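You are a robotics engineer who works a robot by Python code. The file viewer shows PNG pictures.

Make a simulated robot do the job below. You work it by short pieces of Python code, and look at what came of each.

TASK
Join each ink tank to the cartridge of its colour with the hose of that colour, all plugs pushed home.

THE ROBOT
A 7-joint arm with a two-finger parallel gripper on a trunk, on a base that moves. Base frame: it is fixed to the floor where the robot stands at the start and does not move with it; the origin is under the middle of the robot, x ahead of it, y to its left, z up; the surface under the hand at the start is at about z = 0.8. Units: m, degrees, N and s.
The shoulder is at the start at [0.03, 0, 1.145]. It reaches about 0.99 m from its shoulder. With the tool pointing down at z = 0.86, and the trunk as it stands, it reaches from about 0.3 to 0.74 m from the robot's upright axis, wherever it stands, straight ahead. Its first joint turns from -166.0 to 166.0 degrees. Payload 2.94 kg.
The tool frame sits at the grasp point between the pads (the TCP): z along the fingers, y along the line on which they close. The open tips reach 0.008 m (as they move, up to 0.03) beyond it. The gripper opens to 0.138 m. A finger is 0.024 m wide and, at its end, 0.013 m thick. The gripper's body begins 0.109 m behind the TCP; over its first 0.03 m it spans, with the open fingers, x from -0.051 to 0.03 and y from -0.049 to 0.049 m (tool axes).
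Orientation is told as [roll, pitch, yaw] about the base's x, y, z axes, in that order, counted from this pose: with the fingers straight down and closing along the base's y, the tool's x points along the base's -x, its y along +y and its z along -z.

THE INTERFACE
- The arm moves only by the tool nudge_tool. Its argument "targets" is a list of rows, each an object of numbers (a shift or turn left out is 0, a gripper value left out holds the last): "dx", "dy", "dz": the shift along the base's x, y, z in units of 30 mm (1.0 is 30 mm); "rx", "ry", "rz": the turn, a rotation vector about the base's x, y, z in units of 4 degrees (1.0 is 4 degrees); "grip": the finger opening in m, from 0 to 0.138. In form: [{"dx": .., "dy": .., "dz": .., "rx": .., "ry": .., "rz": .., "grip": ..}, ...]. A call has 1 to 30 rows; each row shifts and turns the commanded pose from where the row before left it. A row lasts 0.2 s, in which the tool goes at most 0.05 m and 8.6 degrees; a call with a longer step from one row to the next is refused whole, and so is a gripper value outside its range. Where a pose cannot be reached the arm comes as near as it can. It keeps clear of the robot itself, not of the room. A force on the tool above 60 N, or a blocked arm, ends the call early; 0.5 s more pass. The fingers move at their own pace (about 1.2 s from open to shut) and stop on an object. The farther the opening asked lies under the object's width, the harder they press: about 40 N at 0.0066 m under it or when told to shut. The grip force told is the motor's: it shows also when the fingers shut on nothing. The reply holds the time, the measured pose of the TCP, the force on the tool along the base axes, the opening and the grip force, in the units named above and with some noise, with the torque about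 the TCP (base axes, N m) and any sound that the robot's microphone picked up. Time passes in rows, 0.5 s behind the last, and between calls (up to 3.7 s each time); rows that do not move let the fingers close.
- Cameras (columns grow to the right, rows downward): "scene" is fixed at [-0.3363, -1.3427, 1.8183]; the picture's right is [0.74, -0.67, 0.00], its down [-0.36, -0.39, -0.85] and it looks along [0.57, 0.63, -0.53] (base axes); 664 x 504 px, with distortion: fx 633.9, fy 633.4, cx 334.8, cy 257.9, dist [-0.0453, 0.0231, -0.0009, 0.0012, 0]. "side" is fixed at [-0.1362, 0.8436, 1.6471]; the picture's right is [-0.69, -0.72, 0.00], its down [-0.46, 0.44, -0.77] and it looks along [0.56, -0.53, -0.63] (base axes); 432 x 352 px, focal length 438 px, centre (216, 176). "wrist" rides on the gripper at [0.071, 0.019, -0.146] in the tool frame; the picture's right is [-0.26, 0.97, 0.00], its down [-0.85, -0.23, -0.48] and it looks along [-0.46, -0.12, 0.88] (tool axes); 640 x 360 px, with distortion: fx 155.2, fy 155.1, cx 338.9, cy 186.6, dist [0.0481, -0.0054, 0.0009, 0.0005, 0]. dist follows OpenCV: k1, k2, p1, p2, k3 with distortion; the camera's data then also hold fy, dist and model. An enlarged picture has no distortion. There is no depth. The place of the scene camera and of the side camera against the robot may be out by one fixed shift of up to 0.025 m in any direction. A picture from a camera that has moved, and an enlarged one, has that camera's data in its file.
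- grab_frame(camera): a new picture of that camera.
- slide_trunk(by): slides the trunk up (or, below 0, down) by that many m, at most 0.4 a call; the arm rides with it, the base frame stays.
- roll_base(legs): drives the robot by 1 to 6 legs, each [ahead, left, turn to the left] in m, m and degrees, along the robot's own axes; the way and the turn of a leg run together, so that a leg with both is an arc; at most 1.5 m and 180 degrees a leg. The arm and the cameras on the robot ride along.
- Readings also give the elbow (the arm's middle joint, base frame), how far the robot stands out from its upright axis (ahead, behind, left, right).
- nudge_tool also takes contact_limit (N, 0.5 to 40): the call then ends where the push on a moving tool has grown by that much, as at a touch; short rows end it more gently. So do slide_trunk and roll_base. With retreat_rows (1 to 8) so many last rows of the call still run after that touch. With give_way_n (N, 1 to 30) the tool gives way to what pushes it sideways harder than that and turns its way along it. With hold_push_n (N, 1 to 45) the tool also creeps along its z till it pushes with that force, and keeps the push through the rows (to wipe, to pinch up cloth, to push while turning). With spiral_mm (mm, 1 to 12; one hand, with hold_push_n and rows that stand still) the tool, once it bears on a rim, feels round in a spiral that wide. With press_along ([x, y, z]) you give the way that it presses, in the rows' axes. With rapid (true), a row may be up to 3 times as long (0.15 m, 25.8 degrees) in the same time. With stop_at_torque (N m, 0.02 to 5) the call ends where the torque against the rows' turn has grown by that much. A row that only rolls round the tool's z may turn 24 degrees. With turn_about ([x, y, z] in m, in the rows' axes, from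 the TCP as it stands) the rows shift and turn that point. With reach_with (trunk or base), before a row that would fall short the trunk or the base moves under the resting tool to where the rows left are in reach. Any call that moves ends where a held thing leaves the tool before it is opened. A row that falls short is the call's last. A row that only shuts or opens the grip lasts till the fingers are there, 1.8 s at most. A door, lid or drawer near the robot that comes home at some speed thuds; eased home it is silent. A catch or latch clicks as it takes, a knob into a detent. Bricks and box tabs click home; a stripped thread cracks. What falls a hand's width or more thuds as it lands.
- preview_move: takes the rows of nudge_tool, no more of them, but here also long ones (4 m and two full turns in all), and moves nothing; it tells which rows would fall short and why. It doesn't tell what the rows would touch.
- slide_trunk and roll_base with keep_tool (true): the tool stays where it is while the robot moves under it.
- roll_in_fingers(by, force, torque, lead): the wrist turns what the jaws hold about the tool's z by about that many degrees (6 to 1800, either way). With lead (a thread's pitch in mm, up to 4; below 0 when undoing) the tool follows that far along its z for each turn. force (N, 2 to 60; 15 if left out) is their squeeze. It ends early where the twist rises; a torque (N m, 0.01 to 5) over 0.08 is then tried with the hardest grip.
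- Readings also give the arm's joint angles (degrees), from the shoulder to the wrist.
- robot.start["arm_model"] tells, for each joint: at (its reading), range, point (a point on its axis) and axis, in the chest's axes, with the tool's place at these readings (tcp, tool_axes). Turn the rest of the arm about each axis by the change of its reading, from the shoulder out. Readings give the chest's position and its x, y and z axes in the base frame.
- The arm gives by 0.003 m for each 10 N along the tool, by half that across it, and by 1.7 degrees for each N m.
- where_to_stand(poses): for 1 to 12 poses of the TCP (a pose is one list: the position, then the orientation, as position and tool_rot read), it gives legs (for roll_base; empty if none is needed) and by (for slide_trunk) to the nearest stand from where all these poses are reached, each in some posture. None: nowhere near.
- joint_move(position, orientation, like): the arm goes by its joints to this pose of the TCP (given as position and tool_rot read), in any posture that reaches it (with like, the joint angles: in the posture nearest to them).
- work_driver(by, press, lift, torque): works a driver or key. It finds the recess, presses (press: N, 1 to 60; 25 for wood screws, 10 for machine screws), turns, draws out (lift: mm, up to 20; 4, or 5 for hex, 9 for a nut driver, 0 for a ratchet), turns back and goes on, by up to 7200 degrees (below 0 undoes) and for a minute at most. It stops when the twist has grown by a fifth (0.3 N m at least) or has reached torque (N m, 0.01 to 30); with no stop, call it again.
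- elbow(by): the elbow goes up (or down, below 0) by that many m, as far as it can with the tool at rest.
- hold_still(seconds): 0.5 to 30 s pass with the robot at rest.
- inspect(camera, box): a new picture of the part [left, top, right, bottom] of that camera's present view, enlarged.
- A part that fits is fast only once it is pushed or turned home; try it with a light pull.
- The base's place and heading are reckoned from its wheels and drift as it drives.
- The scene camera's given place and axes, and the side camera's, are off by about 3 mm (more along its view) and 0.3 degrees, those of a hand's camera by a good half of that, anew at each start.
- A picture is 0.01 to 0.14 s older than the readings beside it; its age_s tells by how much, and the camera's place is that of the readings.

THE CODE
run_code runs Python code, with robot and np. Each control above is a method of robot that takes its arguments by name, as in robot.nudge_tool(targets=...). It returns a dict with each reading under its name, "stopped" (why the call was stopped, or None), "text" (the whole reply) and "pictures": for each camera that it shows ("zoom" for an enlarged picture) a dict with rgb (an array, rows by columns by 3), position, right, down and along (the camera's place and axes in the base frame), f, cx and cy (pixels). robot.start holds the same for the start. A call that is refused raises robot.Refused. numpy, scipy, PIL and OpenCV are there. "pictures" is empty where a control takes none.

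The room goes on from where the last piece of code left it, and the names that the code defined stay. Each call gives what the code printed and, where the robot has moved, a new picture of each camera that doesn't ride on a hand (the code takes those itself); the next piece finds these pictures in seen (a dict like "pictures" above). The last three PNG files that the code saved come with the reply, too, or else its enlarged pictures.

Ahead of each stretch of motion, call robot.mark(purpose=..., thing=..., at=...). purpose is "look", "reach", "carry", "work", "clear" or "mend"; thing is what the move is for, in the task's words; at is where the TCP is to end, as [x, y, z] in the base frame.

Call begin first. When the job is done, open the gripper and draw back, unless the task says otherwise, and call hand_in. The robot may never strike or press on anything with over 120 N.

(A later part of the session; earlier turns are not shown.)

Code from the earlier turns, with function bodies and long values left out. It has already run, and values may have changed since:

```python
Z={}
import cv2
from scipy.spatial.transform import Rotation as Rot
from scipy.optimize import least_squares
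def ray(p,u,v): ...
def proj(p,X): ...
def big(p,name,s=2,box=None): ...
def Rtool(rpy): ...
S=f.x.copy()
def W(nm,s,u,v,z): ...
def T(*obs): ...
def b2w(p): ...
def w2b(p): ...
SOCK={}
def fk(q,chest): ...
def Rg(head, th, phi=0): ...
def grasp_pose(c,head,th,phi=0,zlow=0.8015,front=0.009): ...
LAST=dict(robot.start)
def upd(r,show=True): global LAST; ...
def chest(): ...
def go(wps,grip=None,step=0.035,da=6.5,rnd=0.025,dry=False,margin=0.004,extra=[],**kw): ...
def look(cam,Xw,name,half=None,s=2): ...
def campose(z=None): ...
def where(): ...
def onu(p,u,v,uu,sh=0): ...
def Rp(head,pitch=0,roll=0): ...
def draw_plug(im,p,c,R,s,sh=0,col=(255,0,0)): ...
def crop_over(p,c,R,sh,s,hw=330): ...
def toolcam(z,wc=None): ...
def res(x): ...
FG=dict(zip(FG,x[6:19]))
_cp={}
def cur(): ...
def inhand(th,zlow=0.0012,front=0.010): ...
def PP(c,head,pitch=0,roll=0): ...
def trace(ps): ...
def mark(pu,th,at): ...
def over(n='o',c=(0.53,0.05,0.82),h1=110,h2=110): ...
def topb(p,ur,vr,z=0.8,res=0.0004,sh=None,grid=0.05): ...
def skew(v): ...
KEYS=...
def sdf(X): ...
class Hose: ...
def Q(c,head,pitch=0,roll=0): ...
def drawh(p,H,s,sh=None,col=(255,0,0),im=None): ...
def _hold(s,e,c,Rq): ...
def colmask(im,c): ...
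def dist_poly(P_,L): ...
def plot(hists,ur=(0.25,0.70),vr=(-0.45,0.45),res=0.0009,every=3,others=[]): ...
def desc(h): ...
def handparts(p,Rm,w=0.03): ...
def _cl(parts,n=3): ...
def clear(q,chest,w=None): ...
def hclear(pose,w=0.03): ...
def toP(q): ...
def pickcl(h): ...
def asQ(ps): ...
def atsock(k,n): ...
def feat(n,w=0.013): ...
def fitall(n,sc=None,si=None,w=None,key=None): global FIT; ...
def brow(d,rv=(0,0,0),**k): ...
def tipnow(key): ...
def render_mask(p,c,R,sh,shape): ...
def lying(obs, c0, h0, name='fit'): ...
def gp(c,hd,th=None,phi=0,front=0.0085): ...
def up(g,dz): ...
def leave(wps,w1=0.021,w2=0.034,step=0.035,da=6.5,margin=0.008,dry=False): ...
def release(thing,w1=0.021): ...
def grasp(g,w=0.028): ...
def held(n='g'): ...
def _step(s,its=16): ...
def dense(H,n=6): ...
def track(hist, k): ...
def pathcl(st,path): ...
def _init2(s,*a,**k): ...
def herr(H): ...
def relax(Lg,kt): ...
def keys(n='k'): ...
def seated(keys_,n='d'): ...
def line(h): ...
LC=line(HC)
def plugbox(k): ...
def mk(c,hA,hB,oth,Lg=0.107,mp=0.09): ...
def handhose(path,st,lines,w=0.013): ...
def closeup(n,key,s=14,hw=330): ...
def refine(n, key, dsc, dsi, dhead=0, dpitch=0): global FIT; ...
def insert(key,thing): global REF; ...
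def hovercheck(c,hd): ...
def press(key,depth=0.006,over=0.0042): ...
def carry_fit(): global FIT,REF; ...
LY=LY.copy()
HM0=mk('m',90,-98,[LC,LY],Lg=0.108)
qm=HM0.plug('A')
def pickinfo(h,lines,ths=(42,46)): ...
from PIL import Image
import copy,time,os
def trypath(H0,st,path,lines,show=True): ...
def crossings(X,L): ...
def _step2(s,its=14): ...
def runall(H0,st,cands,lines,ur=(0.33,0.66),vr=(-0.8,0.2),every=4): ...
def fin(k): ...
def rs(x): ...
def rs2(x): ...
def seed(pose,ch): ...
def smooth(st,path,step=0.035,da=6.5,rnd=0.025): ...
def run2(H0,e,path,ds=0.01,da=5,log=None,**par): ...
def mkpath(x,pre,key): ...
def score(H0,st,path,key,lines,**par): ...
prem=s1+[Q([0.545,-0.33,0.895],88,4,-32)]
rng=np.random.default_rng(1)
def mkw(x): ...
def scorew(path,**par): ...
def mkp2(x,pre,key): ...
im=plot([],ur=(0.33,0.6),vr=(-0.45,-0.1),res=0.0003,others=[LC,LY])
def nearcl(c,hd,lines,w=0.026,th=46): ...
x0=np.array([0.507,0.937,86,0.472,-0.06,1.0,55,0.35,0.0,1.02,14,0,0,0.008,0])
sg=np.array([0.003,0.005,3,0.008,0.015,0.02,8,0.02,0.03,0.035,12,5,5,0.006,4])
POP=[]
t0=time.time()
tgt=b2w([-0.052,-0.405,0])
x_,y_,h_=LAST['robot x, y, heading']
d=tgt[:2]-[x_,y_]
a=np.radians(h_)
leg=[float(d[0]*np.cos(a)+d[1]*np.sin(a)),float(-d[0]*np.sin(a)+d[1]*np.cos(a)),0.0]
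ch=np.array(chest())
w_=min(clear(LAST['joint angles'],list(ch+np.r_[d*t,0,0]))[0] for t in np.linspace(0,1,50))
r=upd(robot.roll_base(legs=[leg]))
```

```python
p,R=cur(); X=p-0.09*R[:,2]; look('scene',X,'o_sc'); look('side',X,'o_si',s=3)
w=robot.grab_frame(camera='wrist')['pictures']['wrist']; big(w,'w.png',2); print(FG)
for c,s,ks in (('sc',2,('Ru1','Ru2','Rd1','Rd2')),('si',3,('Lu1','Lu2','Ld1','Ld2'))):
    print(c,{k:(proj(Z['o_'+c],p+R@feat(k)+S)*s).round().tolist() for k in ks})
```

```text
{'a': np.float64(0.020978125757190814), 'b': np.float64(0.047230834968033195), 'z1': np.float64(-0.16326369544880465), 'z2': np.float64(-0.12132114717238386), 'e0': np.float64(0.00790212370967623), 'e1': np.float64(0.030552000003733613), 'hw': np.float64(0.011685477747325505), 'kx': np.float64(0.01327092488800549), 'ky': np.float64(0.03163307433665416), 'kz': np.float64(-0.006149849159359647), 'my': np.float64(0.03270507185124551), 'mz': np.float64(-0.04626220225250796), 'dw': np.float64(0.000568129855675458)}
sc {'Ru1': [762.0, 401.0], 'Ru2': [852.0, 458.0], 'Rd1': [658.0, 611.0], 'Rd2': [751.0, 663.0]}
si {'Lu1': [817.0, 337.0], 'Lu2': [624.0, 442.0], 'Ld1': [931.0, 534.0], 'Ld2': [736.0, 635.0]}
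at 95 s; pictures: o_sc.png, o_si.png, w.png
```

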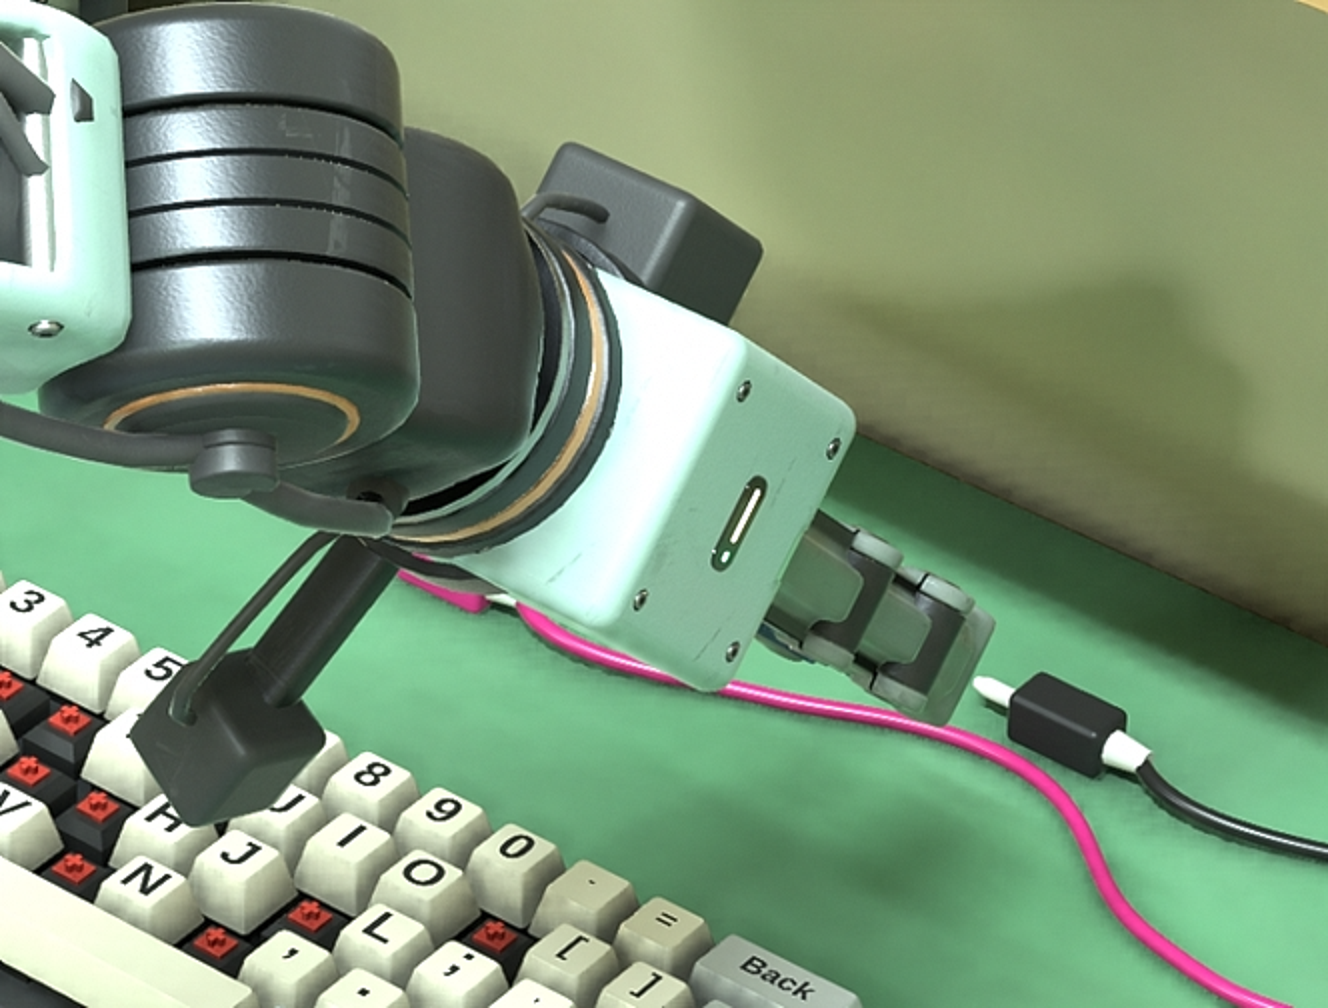

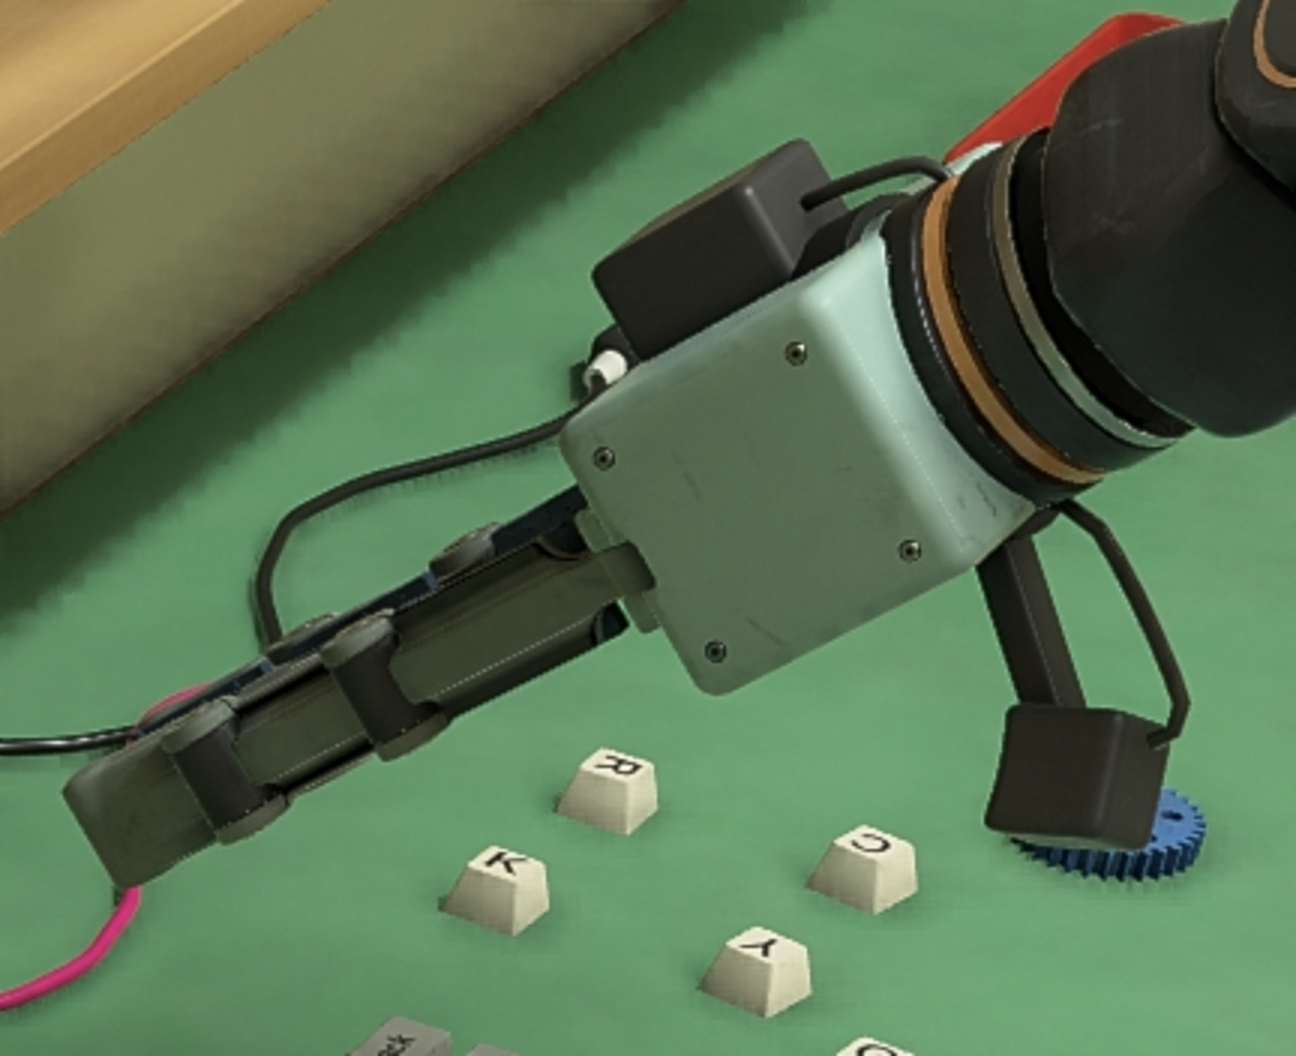

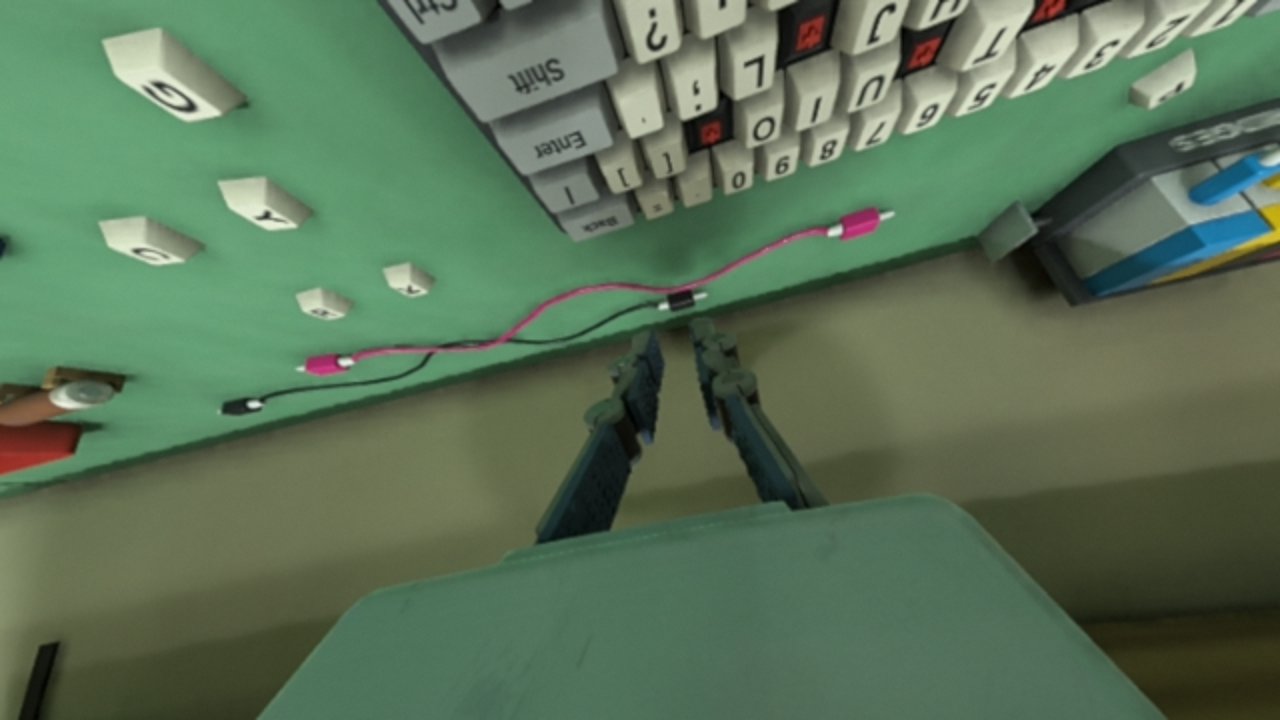

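```python
def handfit(n,sc,si,extra=None):
    p0,Ra=Z[n+'_sc']['pose']
    def res(x):
        p=p0+x[:3]; R=Rot.from_rotvec(x[3:6]).as_matrix()@Ra; o=[]
        for cam,s,D in (('sc',2,sc),('si',3,si)):
            for k,uv in D.items(): o+=list((proj(Z[n+'_'+cam],p+R@feat(k)+S)-np.array(uv)/s)/0.6)
        if extra: o+=extra(p,R)
        return np.r_[o,x[3:6]/[0.004,0.004,0.02]]
    f=least_squares(res,np.zeros(6),x_scale=0.001); print('offset',w2b(f.x[:3]),np.degrees(w2b(f.x[3:])).round(2),f.fun.round(1)); return f.x
scD={'Ru1':(744,391),'Ru2':(833,448),'Rd1':(641,600),'Rd2':(733,652)}; siD={'Lu1':(796,353),'Lu2':(603,458),'Ld1':(910,550),'Ld2':(715,651)}
handfit('o',scD,siD)
mA=np.array([0.586,-0.458,0.8065])
look('wrist',b2w(mA),'a_w'); look('wrist',b2w([0.576,-0.897,0.8065]),'b_w'); look('scene',b2w([0.59,-0.95,0.8065]),'b_sc'); 
print(w2b([0.6408,-0.3482,0.806]),w2b([0.6467,-0.3929,0.806]))
```

```text
offset [ 0.0017  0.0062 -0.0015] [-0.07  0.03  0.41] [-0.4  0.  -0.4 -0.1  0.4  0.4  0.2  0.1 -0.2 -0.2 -0.4  0.1  0.1 -0.2  0.1 -0.4 -0.3  0.1  0.4]
[ 0.5861 -0.434   0.806 ] [ 0.5857 -0.4791  0.806 ]
at 95 s; pictures: a_w.png, b_w.png, b_sc.png
```

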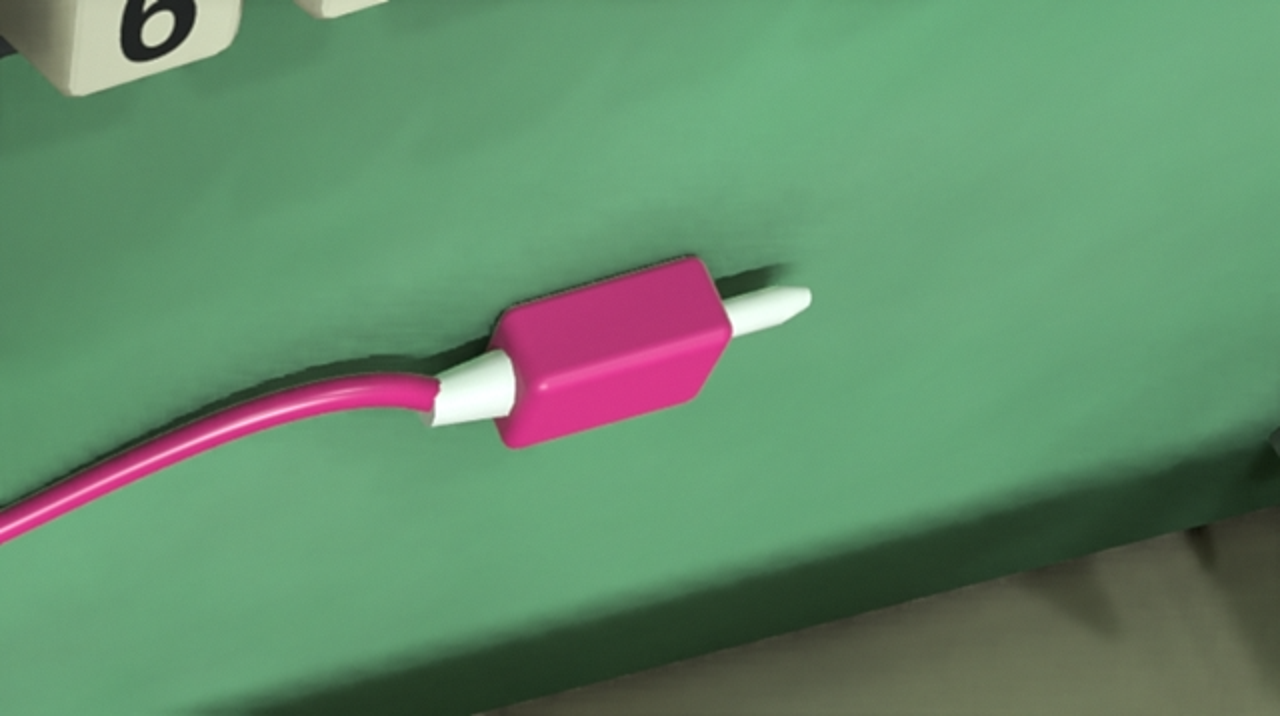

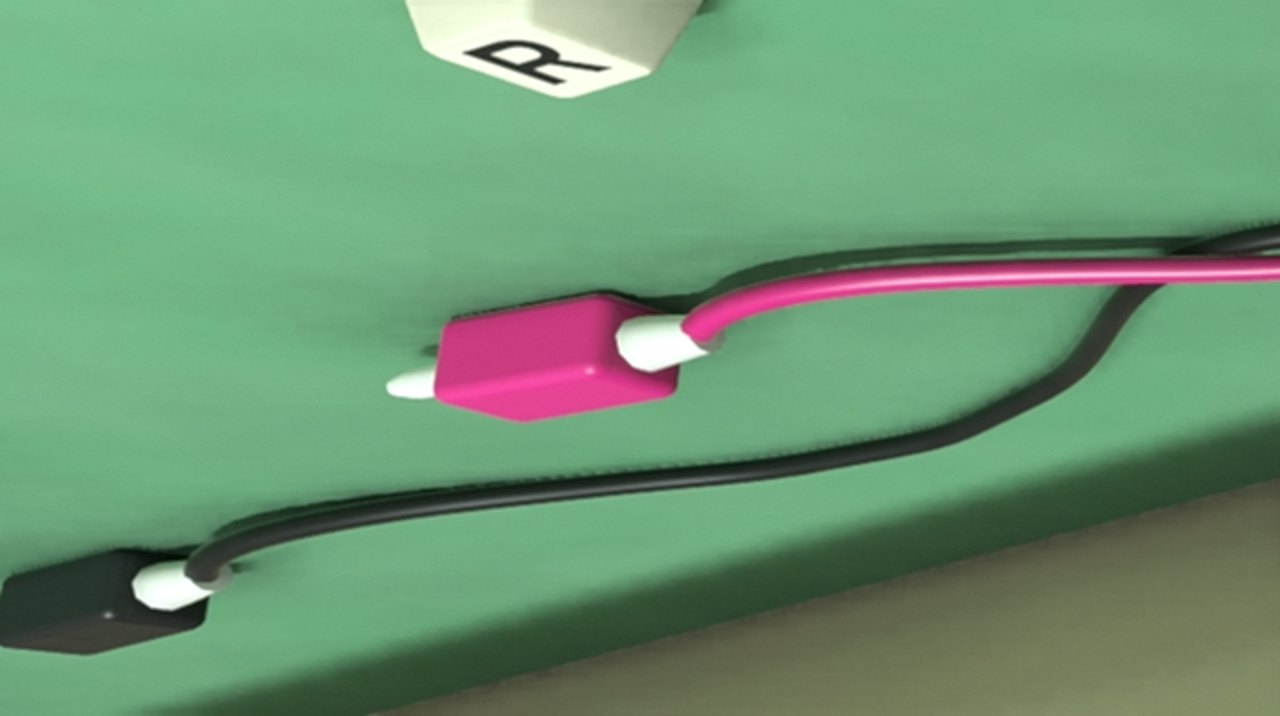

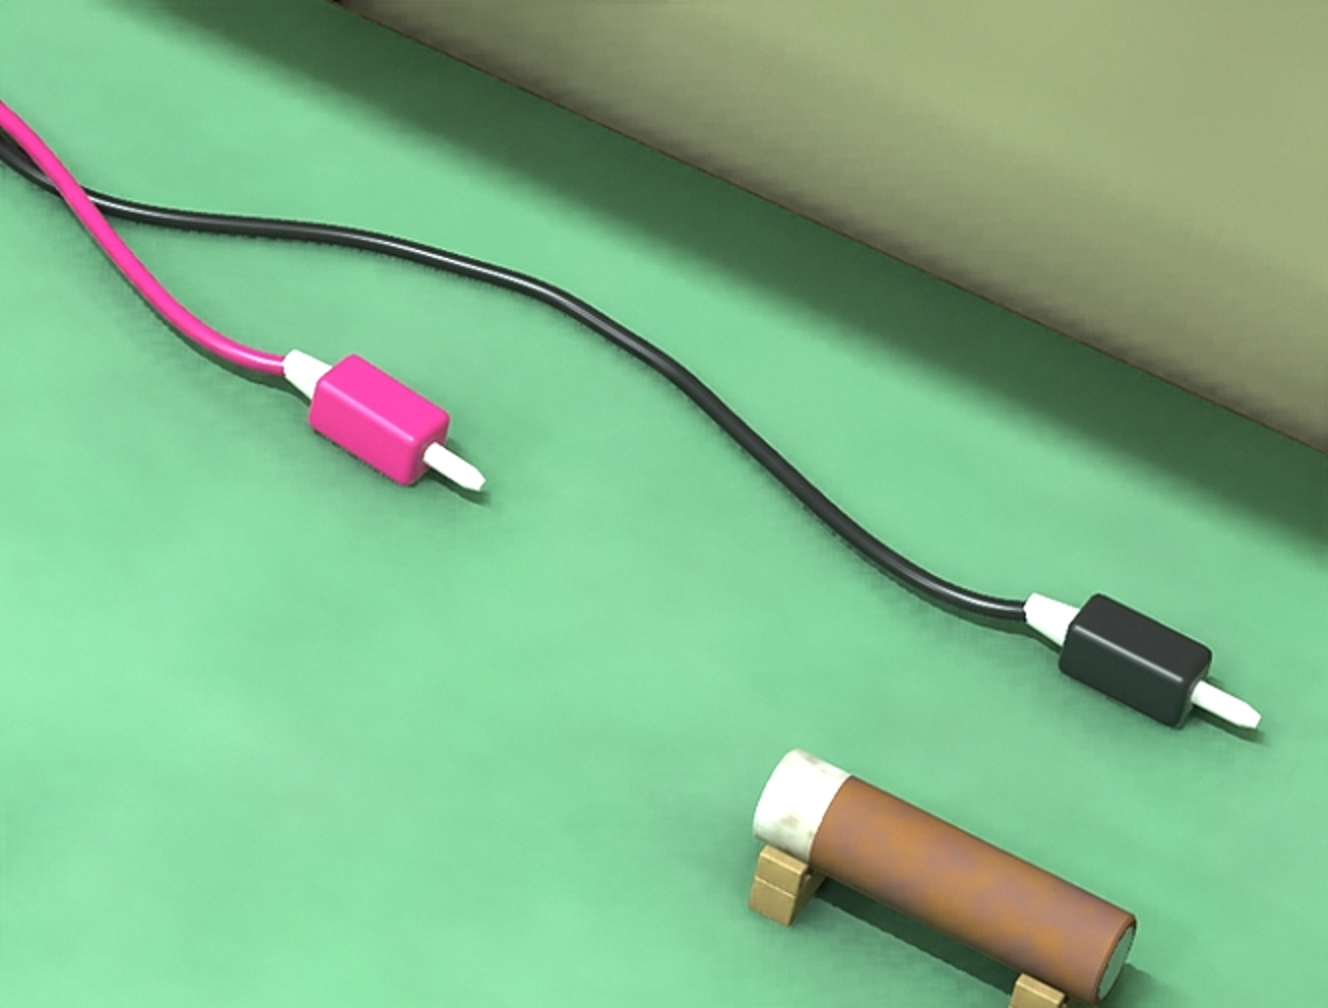

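```python
look('side',b2w(mA),'a_si',s=3)
p,R=cur()
def wz(n,uv,z,s=2,pose=None):
    p,R=pose or Z[n]['pose']; c=toolcam(Z[n]); o=p+R@c['position']; d=ray(c,uv[0]/s,uv[1]/s); d=R@(d[1] if isinstance(d,tuple) else d); return w2b(o+d*(z-o[2])/d[2])
x=handfit('o',scD,siD); pose=(p+x[:3],Rot.from_rotvec(x[3:]).as_matrix()@R)
print('A tip',wz('a_w',(808,296),0.8065,pose=pose),w2b(W('p0_sc',2,1208,559,0.8065)),'tail',wz('a_w',(431,400),0.8065,pose=pose))
print('B tip',wz('b_w',(394,387),0.8075,pose=pose),w2b(W('b_sc',2,481,486,0.8075)),'tail',wz('b_w',(700,332),0.8055,pose=pose),w2b(W('b_sc',2,291,364,0.8055)))
print('kB tail',wz('b_w',(208,575),0.8055,pose=pose),w2b(W('b_sc',2,1031,608,0.8055)))
```

```text
offset [ 0.0017  0.0062 -0.0015] [-0.07  0.03  0.41] [-0.4  0.  -0.4 -0.1  0.4  0.4  0.2  0.1 -0.2 -0.2 -0.4  0.1  0.1 -0.2  0.1 -0.4 -0.3  0.1  0.4]
A tip [ 0.5815 -0.4349  0.8065] [ 0.5854 -0.4349  0.8065] tail [ 0.5817 -0.479   0.8065]
B tip [ 0.5737 -0.9144  0.8075] [ 0.5705 -0.9223  0.8075] tail [ 0.5834 -0.8766  0.8055] [ 0.5803 -0.8774  0.8055]
kB tail [ 0.6138 -1.0133  0.8055] [ 0.6085 -1.016   0.8055]
at 95 s; pictures: a_si.png
```

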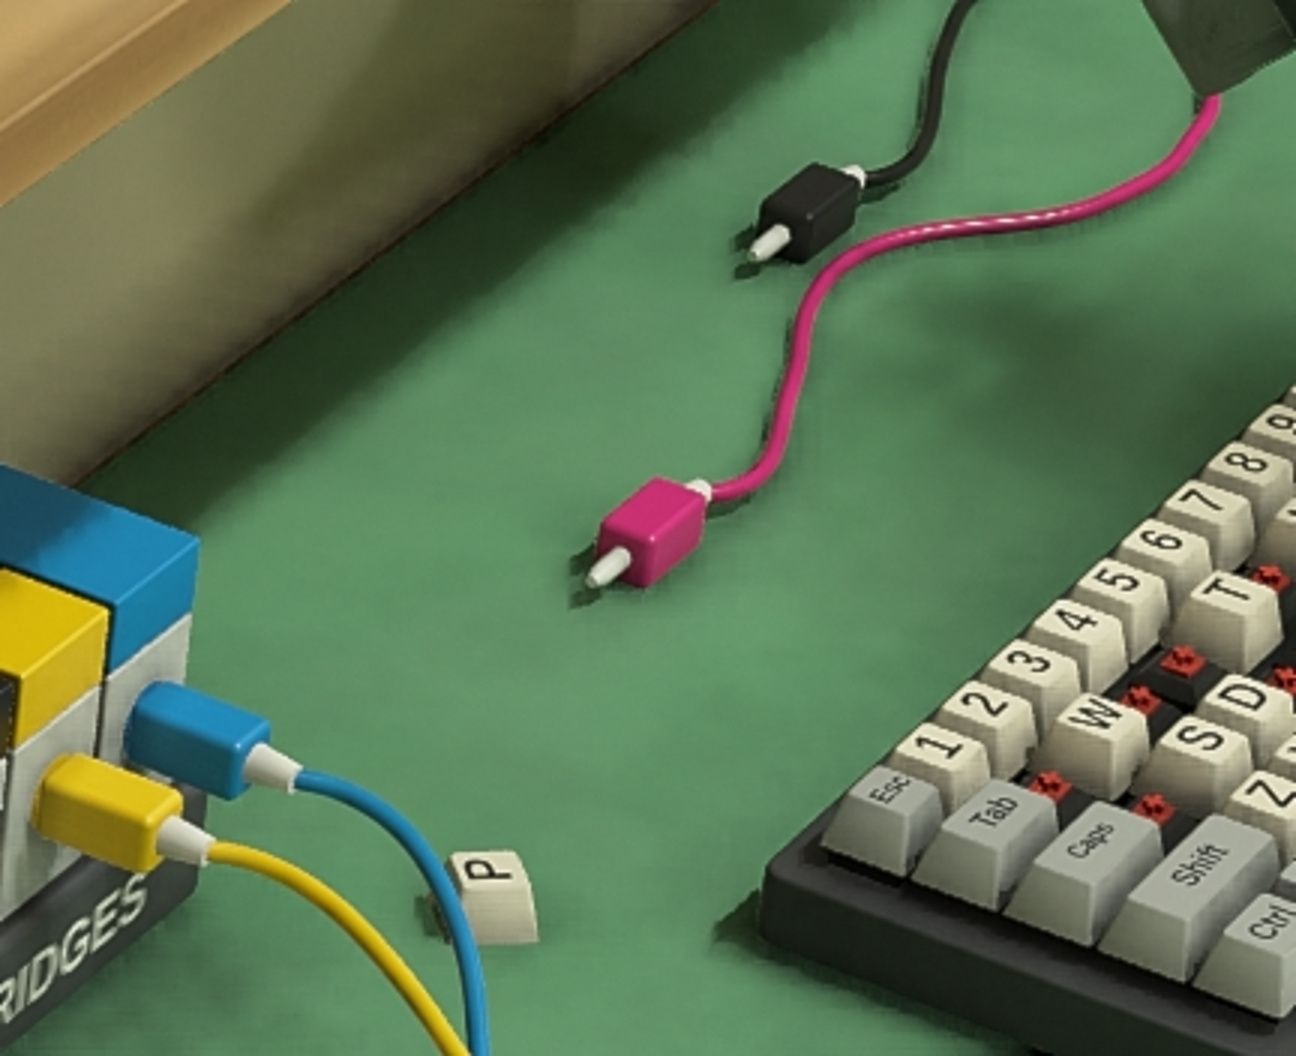

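```python
X,e=T(('p0_sc',2,1208,559),('a_si',3,592,581)); print('mA tip',w2b(X),e); tipA=X
X,e=T(('o_sc',2,978,682),('a_si',3,753,256)); print('kA tip',w2b(X),e)
zz=w2b(tipA)[2]
obs=[('a_w',(808,296),tipA),('a_w',(431,400),tipA+b2w([-0.0002,-0.045,0])),('b_w',(700,332),W('b_sc',2,291,364,zz-0.001)),('b_w',(208,575),W('b_sc',2,1031,608,zz-0.001))]
def ex(p,R): return [float(e_) for n,uv,X in obs for e_ in (proj(toolcam(Z[n]),(X-p)@R)-np.array(uv)/2)/(3 if n=='a_w' else 8)]
x=handfit('o',scD,siD,ex)
# shoulder and elbow rings
q=LAST['joint angles']; pts=fk(q,chest())[2]; look('scene',pts[3],'e_sc'); look('scene',pts[1],'s_sc')
print(fk(q,chest())[3][[1,3]],pts[[1,3]])
```

```text
mA tip [ 0.5865 -0.4339  0.8052] [0.0002, 0.0002]
kA tip [ 0.6252 -0.5733  0.805 ] [0.0006, 0.0006]
offset [ 0.0019  0.0053 -0.0011] [-0.14 -0.12  0.09] [-0.9  0.4  0.1  0.1 -0.4  0.7  0.4  0.4 -0.3 -0.7 -0.4 -0.9 -0.4 -0.4 -0.4 -1.   0.   0.9 -0.1  0.7  0.2 -1.1 -1.1 -0.9 -0.5 -0.6  0.1]
[[0.5267 0.8501 0.    ]
 [0.328  0.9444 0.0233]] [[ 0.0293 -0.4171  0.8462]
 [ 0.094  -0.4484  1.2006]]
at 95 s; pictures: e_sc.png, s_sc.png
```

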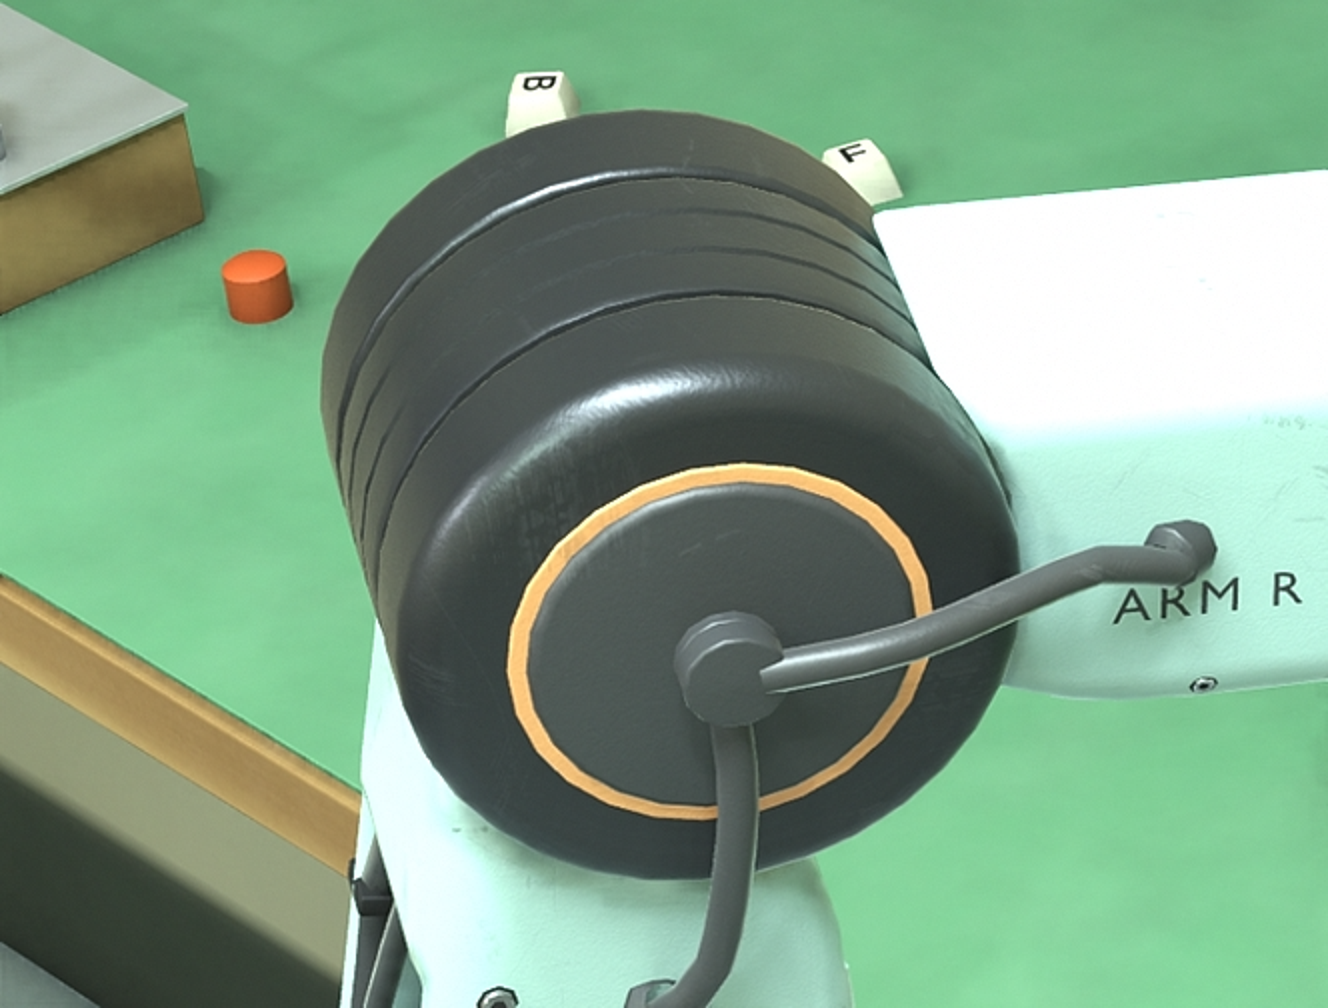

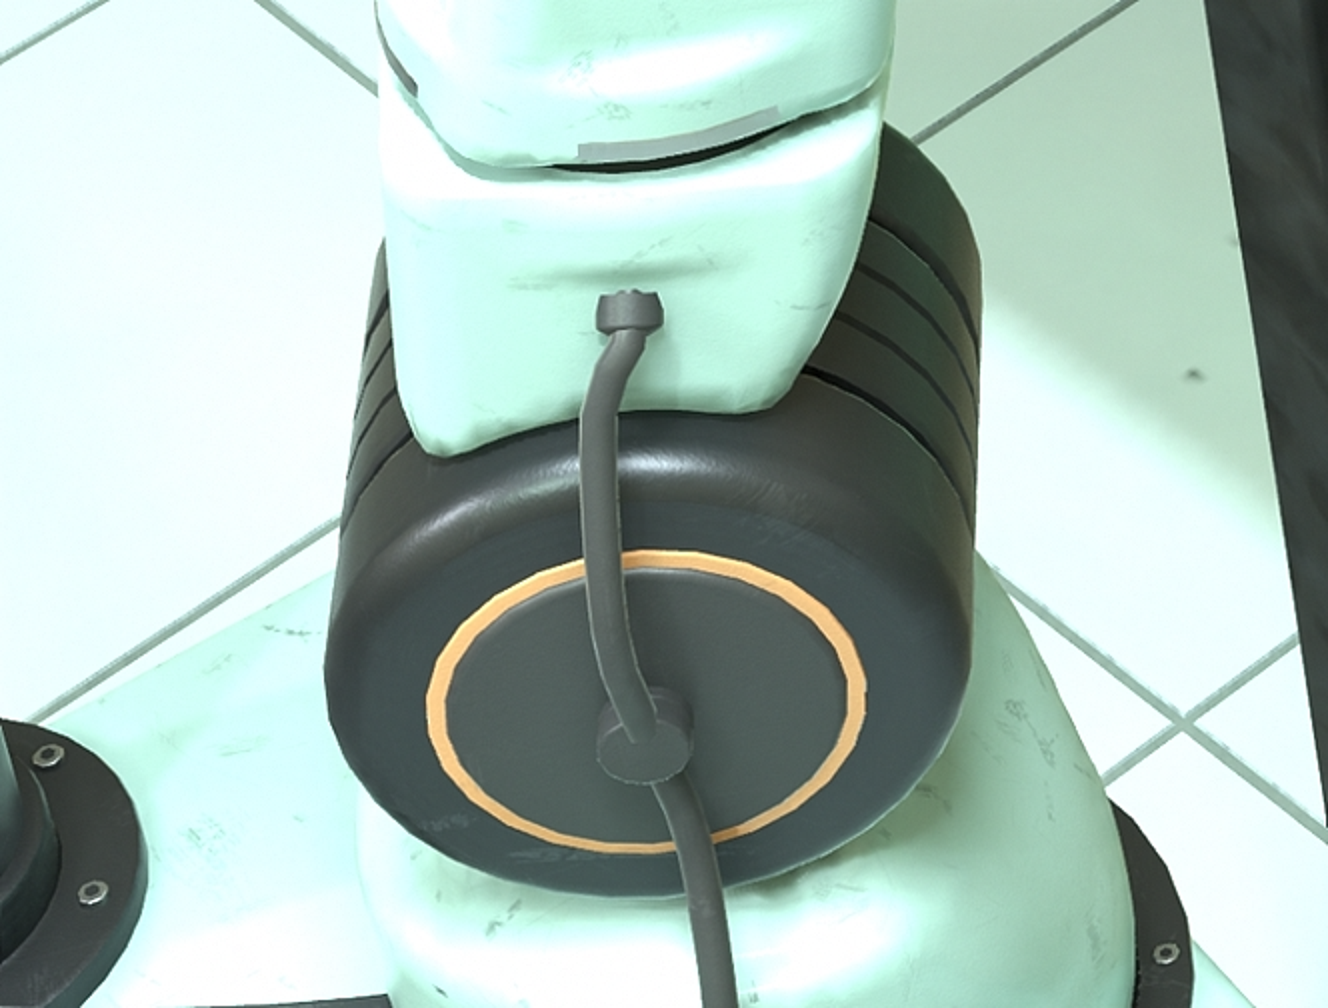

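```python
DRF=b2w([0.002,0.0055,0]); OFF=np.array([0,0,-0.0012])
def chest(): return list(np.array(LAST['chest position'])+DRF)+[np.degrees(np.arctan2(LAST['chest axes'][0][1],LAST['chest axes'][0][0]))]
def cur():
    if _cp.get('t')!=LAST['t']:
        a=(np.array(LAST['position']),Rtool(LAST['tool_rot'])); b=campose(); c=fk(LAST['joint angles'],chest())
        _cp['t']=LAST['t']; _cp['v']=(0.3*a[0]+0.3*b[0]+0.4*(c[0]-DRF),Rot.from_matrix([a[1],b[1],c[1]]).mean().as_matrix())
    return _cp['v'][0]+DRF,_cp['v'][1].copy()
cA=np.array([0.586,-0.4579,0.8052]); hA=89.7
g=up(gp(cA,hA),-0.0004); print(w2b(g[0]),w2b(cur()[0]))
wp=[(b2w([0.562,-0.535,0.866]),Rg(48,46)),up(g,0.016)]
ps=go(wp,grip=0.028,dry=True); trace(ps)
```

```text
[ 0.5859 -0.4797  0.8304] [ 0.5253 -0.6006  0.8988]
model: n 16 q end [  23   56   23   39   25  100 -104] err 0.0000 [(0.011, ('fore', 'shelf')), (0.015, ('wrist', 'shelf')), (0.022, ('neck', 'shelf')), (0.025, ('fore', 'card2'))]
preview: every row is in reach
[ 0.549 -0.596  0.872] wr [ 0.332 -0.607  1.086] [ 33   7  13 108  42  31 -60] [(0.058, 'knuckle', 'keys'), (0.071, 'body', 'shelf')]
[ 0.552 -0.587  0.869] wr [ 0.337 -0.617  1.083] [ 34   9  14 106  45  35 -67] [(0.056, 'knuckle', 'keys'), (0.069, 'body', 'shelf')]
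[ 0.557 -0.577  0.865] wr [ 0.346 -0.629  1.078] [ 35  11  15 104  47  39 -74] [(0.052, 'knuckle', 'keys'), (0.067, 'body', 'shelf')]
[ 0.561 -0.566  0.861] wr [ 0.357 -0.641  1.074] [ 36  14  15 102  47  43 -79] [(0.05, 'knuckle', 'keys'), (0.063, 'knuckle', 'keyb')]
[ 0.565 -0.555  0.856] wr [ 0.37  -0.652  1.07 ] [ 37  16  16  99  47  47 -83] [(0.047, 'knuckle', 'keys'), (0.06, 'knuckle', 'keyb')]
[ 0.568 -0.545  0.852] wr [ 0.385 -0.662  1.066] [ 37  19  17  95  46  52 -87] [(0.045, 'knuckle', 'keys'), (0.057, 'knuckle', 'keyb')]
[ 0.572 -0.534  0.848] wr [ 0.402 -0.67   1.061] [ 37  23  18  91  44  56 -90] [(0.044, 'knuckle', 'keys'), (0.054, 'fore', 'shelf')]
[ 0.575 -0.524  0.844] wr [ 0.421 -0.677  1.057] [ 36  26  19  87  42  60 -92] [(0.04, 'fore', 'shelf'), (0.04, 'wrist', 'shelf')]
[ 0.577 -0.514  0.84 ] wr [ 0.441 -0.683  1.054] [ 35  30  19  82  40  65 -94] [(0.027, 'fore', 'shelf'), (0.027, 'wrist', 'shelf')]
[ 0.579 -0.504  0.837] wr [ 0.462 -0.687  1.051] [ 34  33  20  77  38  70 -96] [(0.018, 'fore', 'shelf'), (0.018, 'wrist', 'shelf')]
[ 0.581 -0.495  0.834] wr [ 0.484 -0.69   1.048] [ 33  37  21  72  35  74 -98] [(0.014, 'fore', 'shelf'), (0.015, 'wrist', 'shelf')]
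[ 0.582 -0.486  0.831] wr [ 0.507 -0.69   1.045] [  31   41   21   66   33   80 -100] [(0.011, 'fore', 'shelf'), (0.017, 'wrist', 'shelf')]
[ 0.583 -0.477  0.828] wr [ 0.531 -0.688  1.042] [  29   45   22   59   30   85 -101] [(0.011, 'fore', 'shelf'), (0.02, 'wrist', 'shelf')]
[ 0.585 -0.468  0.825] wr [ 0.555 -0.684  1.039] [  27   50   23   51   28   91 -102] [(0.013, 'fore', 'shelf'), (0.023, 'wrist', 'shelf')]
[ 0.586 -0.462  0.823] wr [ 0.575 -0.678  1.037] [  24   54   23   43   26   97 -103] [(0.019, 'fore', 'shelf'), (0.025, 'wrist', 'shelf')]
[ 0.586 -0.458  0.822] wr [ 0.585 -0.675  1.035] [  23   56   23   39   25  100 -104] [(0.022, 'fore', 'shelf'), (0.027, 'wrist', 'shelf')]
at 95 s; pictures: scene, side
```

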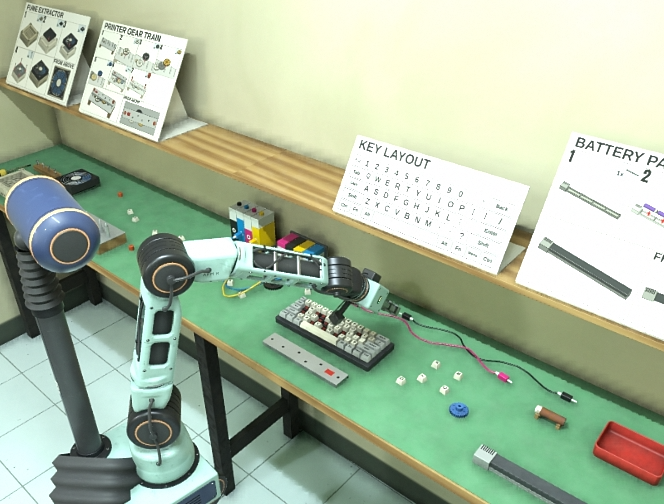

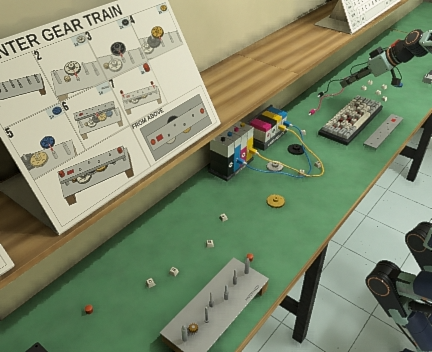

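```python
wp=[(b2w([0.560,-0.537,0.863]),Rg(48,49.5)),(b2w([0.577,-0.500,0.850]),Rg(76,49)),up(g,0.016)]
mark('reach','magenta hose plug',g[0])
r=go(wp,grip=0.028,margin=0.016); hovercheck(cA,hA)
p,R=cur(); look('scene',p-0.05*R[:,2],'o_sc'); look('side',p-0.05*R[:,2],'o_si',s=3)
```

```text
model: n 16 q end [  22   56   22   39   26  100 -104] err 0.0000 [(0.019, ('fore', 'shelf')), (0.027, ('wrist', 'shelf')), (0.034, ('fore', 'card2')), (0.034, ('neck', 'shelf'))]
preview: every row is in reach
stop None | t 98.7 uvz [ 0.583  -0.4853  0.8475] head,phi,-th [ 89.9  -0.1 -45.8] F [-0.  -0.2  0. ] w 0.0278 gf 0.1 
   q [22.4, 56.2, 22.1, 38.5, 26.1, 100.0, -103.7] chest [-0.0007, -0.4172, 0.8463] [(0.02, 'fore', 'shelf'), (0.025, 'wrist', 'shelf'), (0.032, 'neck', 'shelf')]
   joints allow a turn about the tool's z of : [280.0, -70.0]
   stops so far : 1
at 99 s; pictures: scene, side, hov.png, o_sc.png, o_si.png
```

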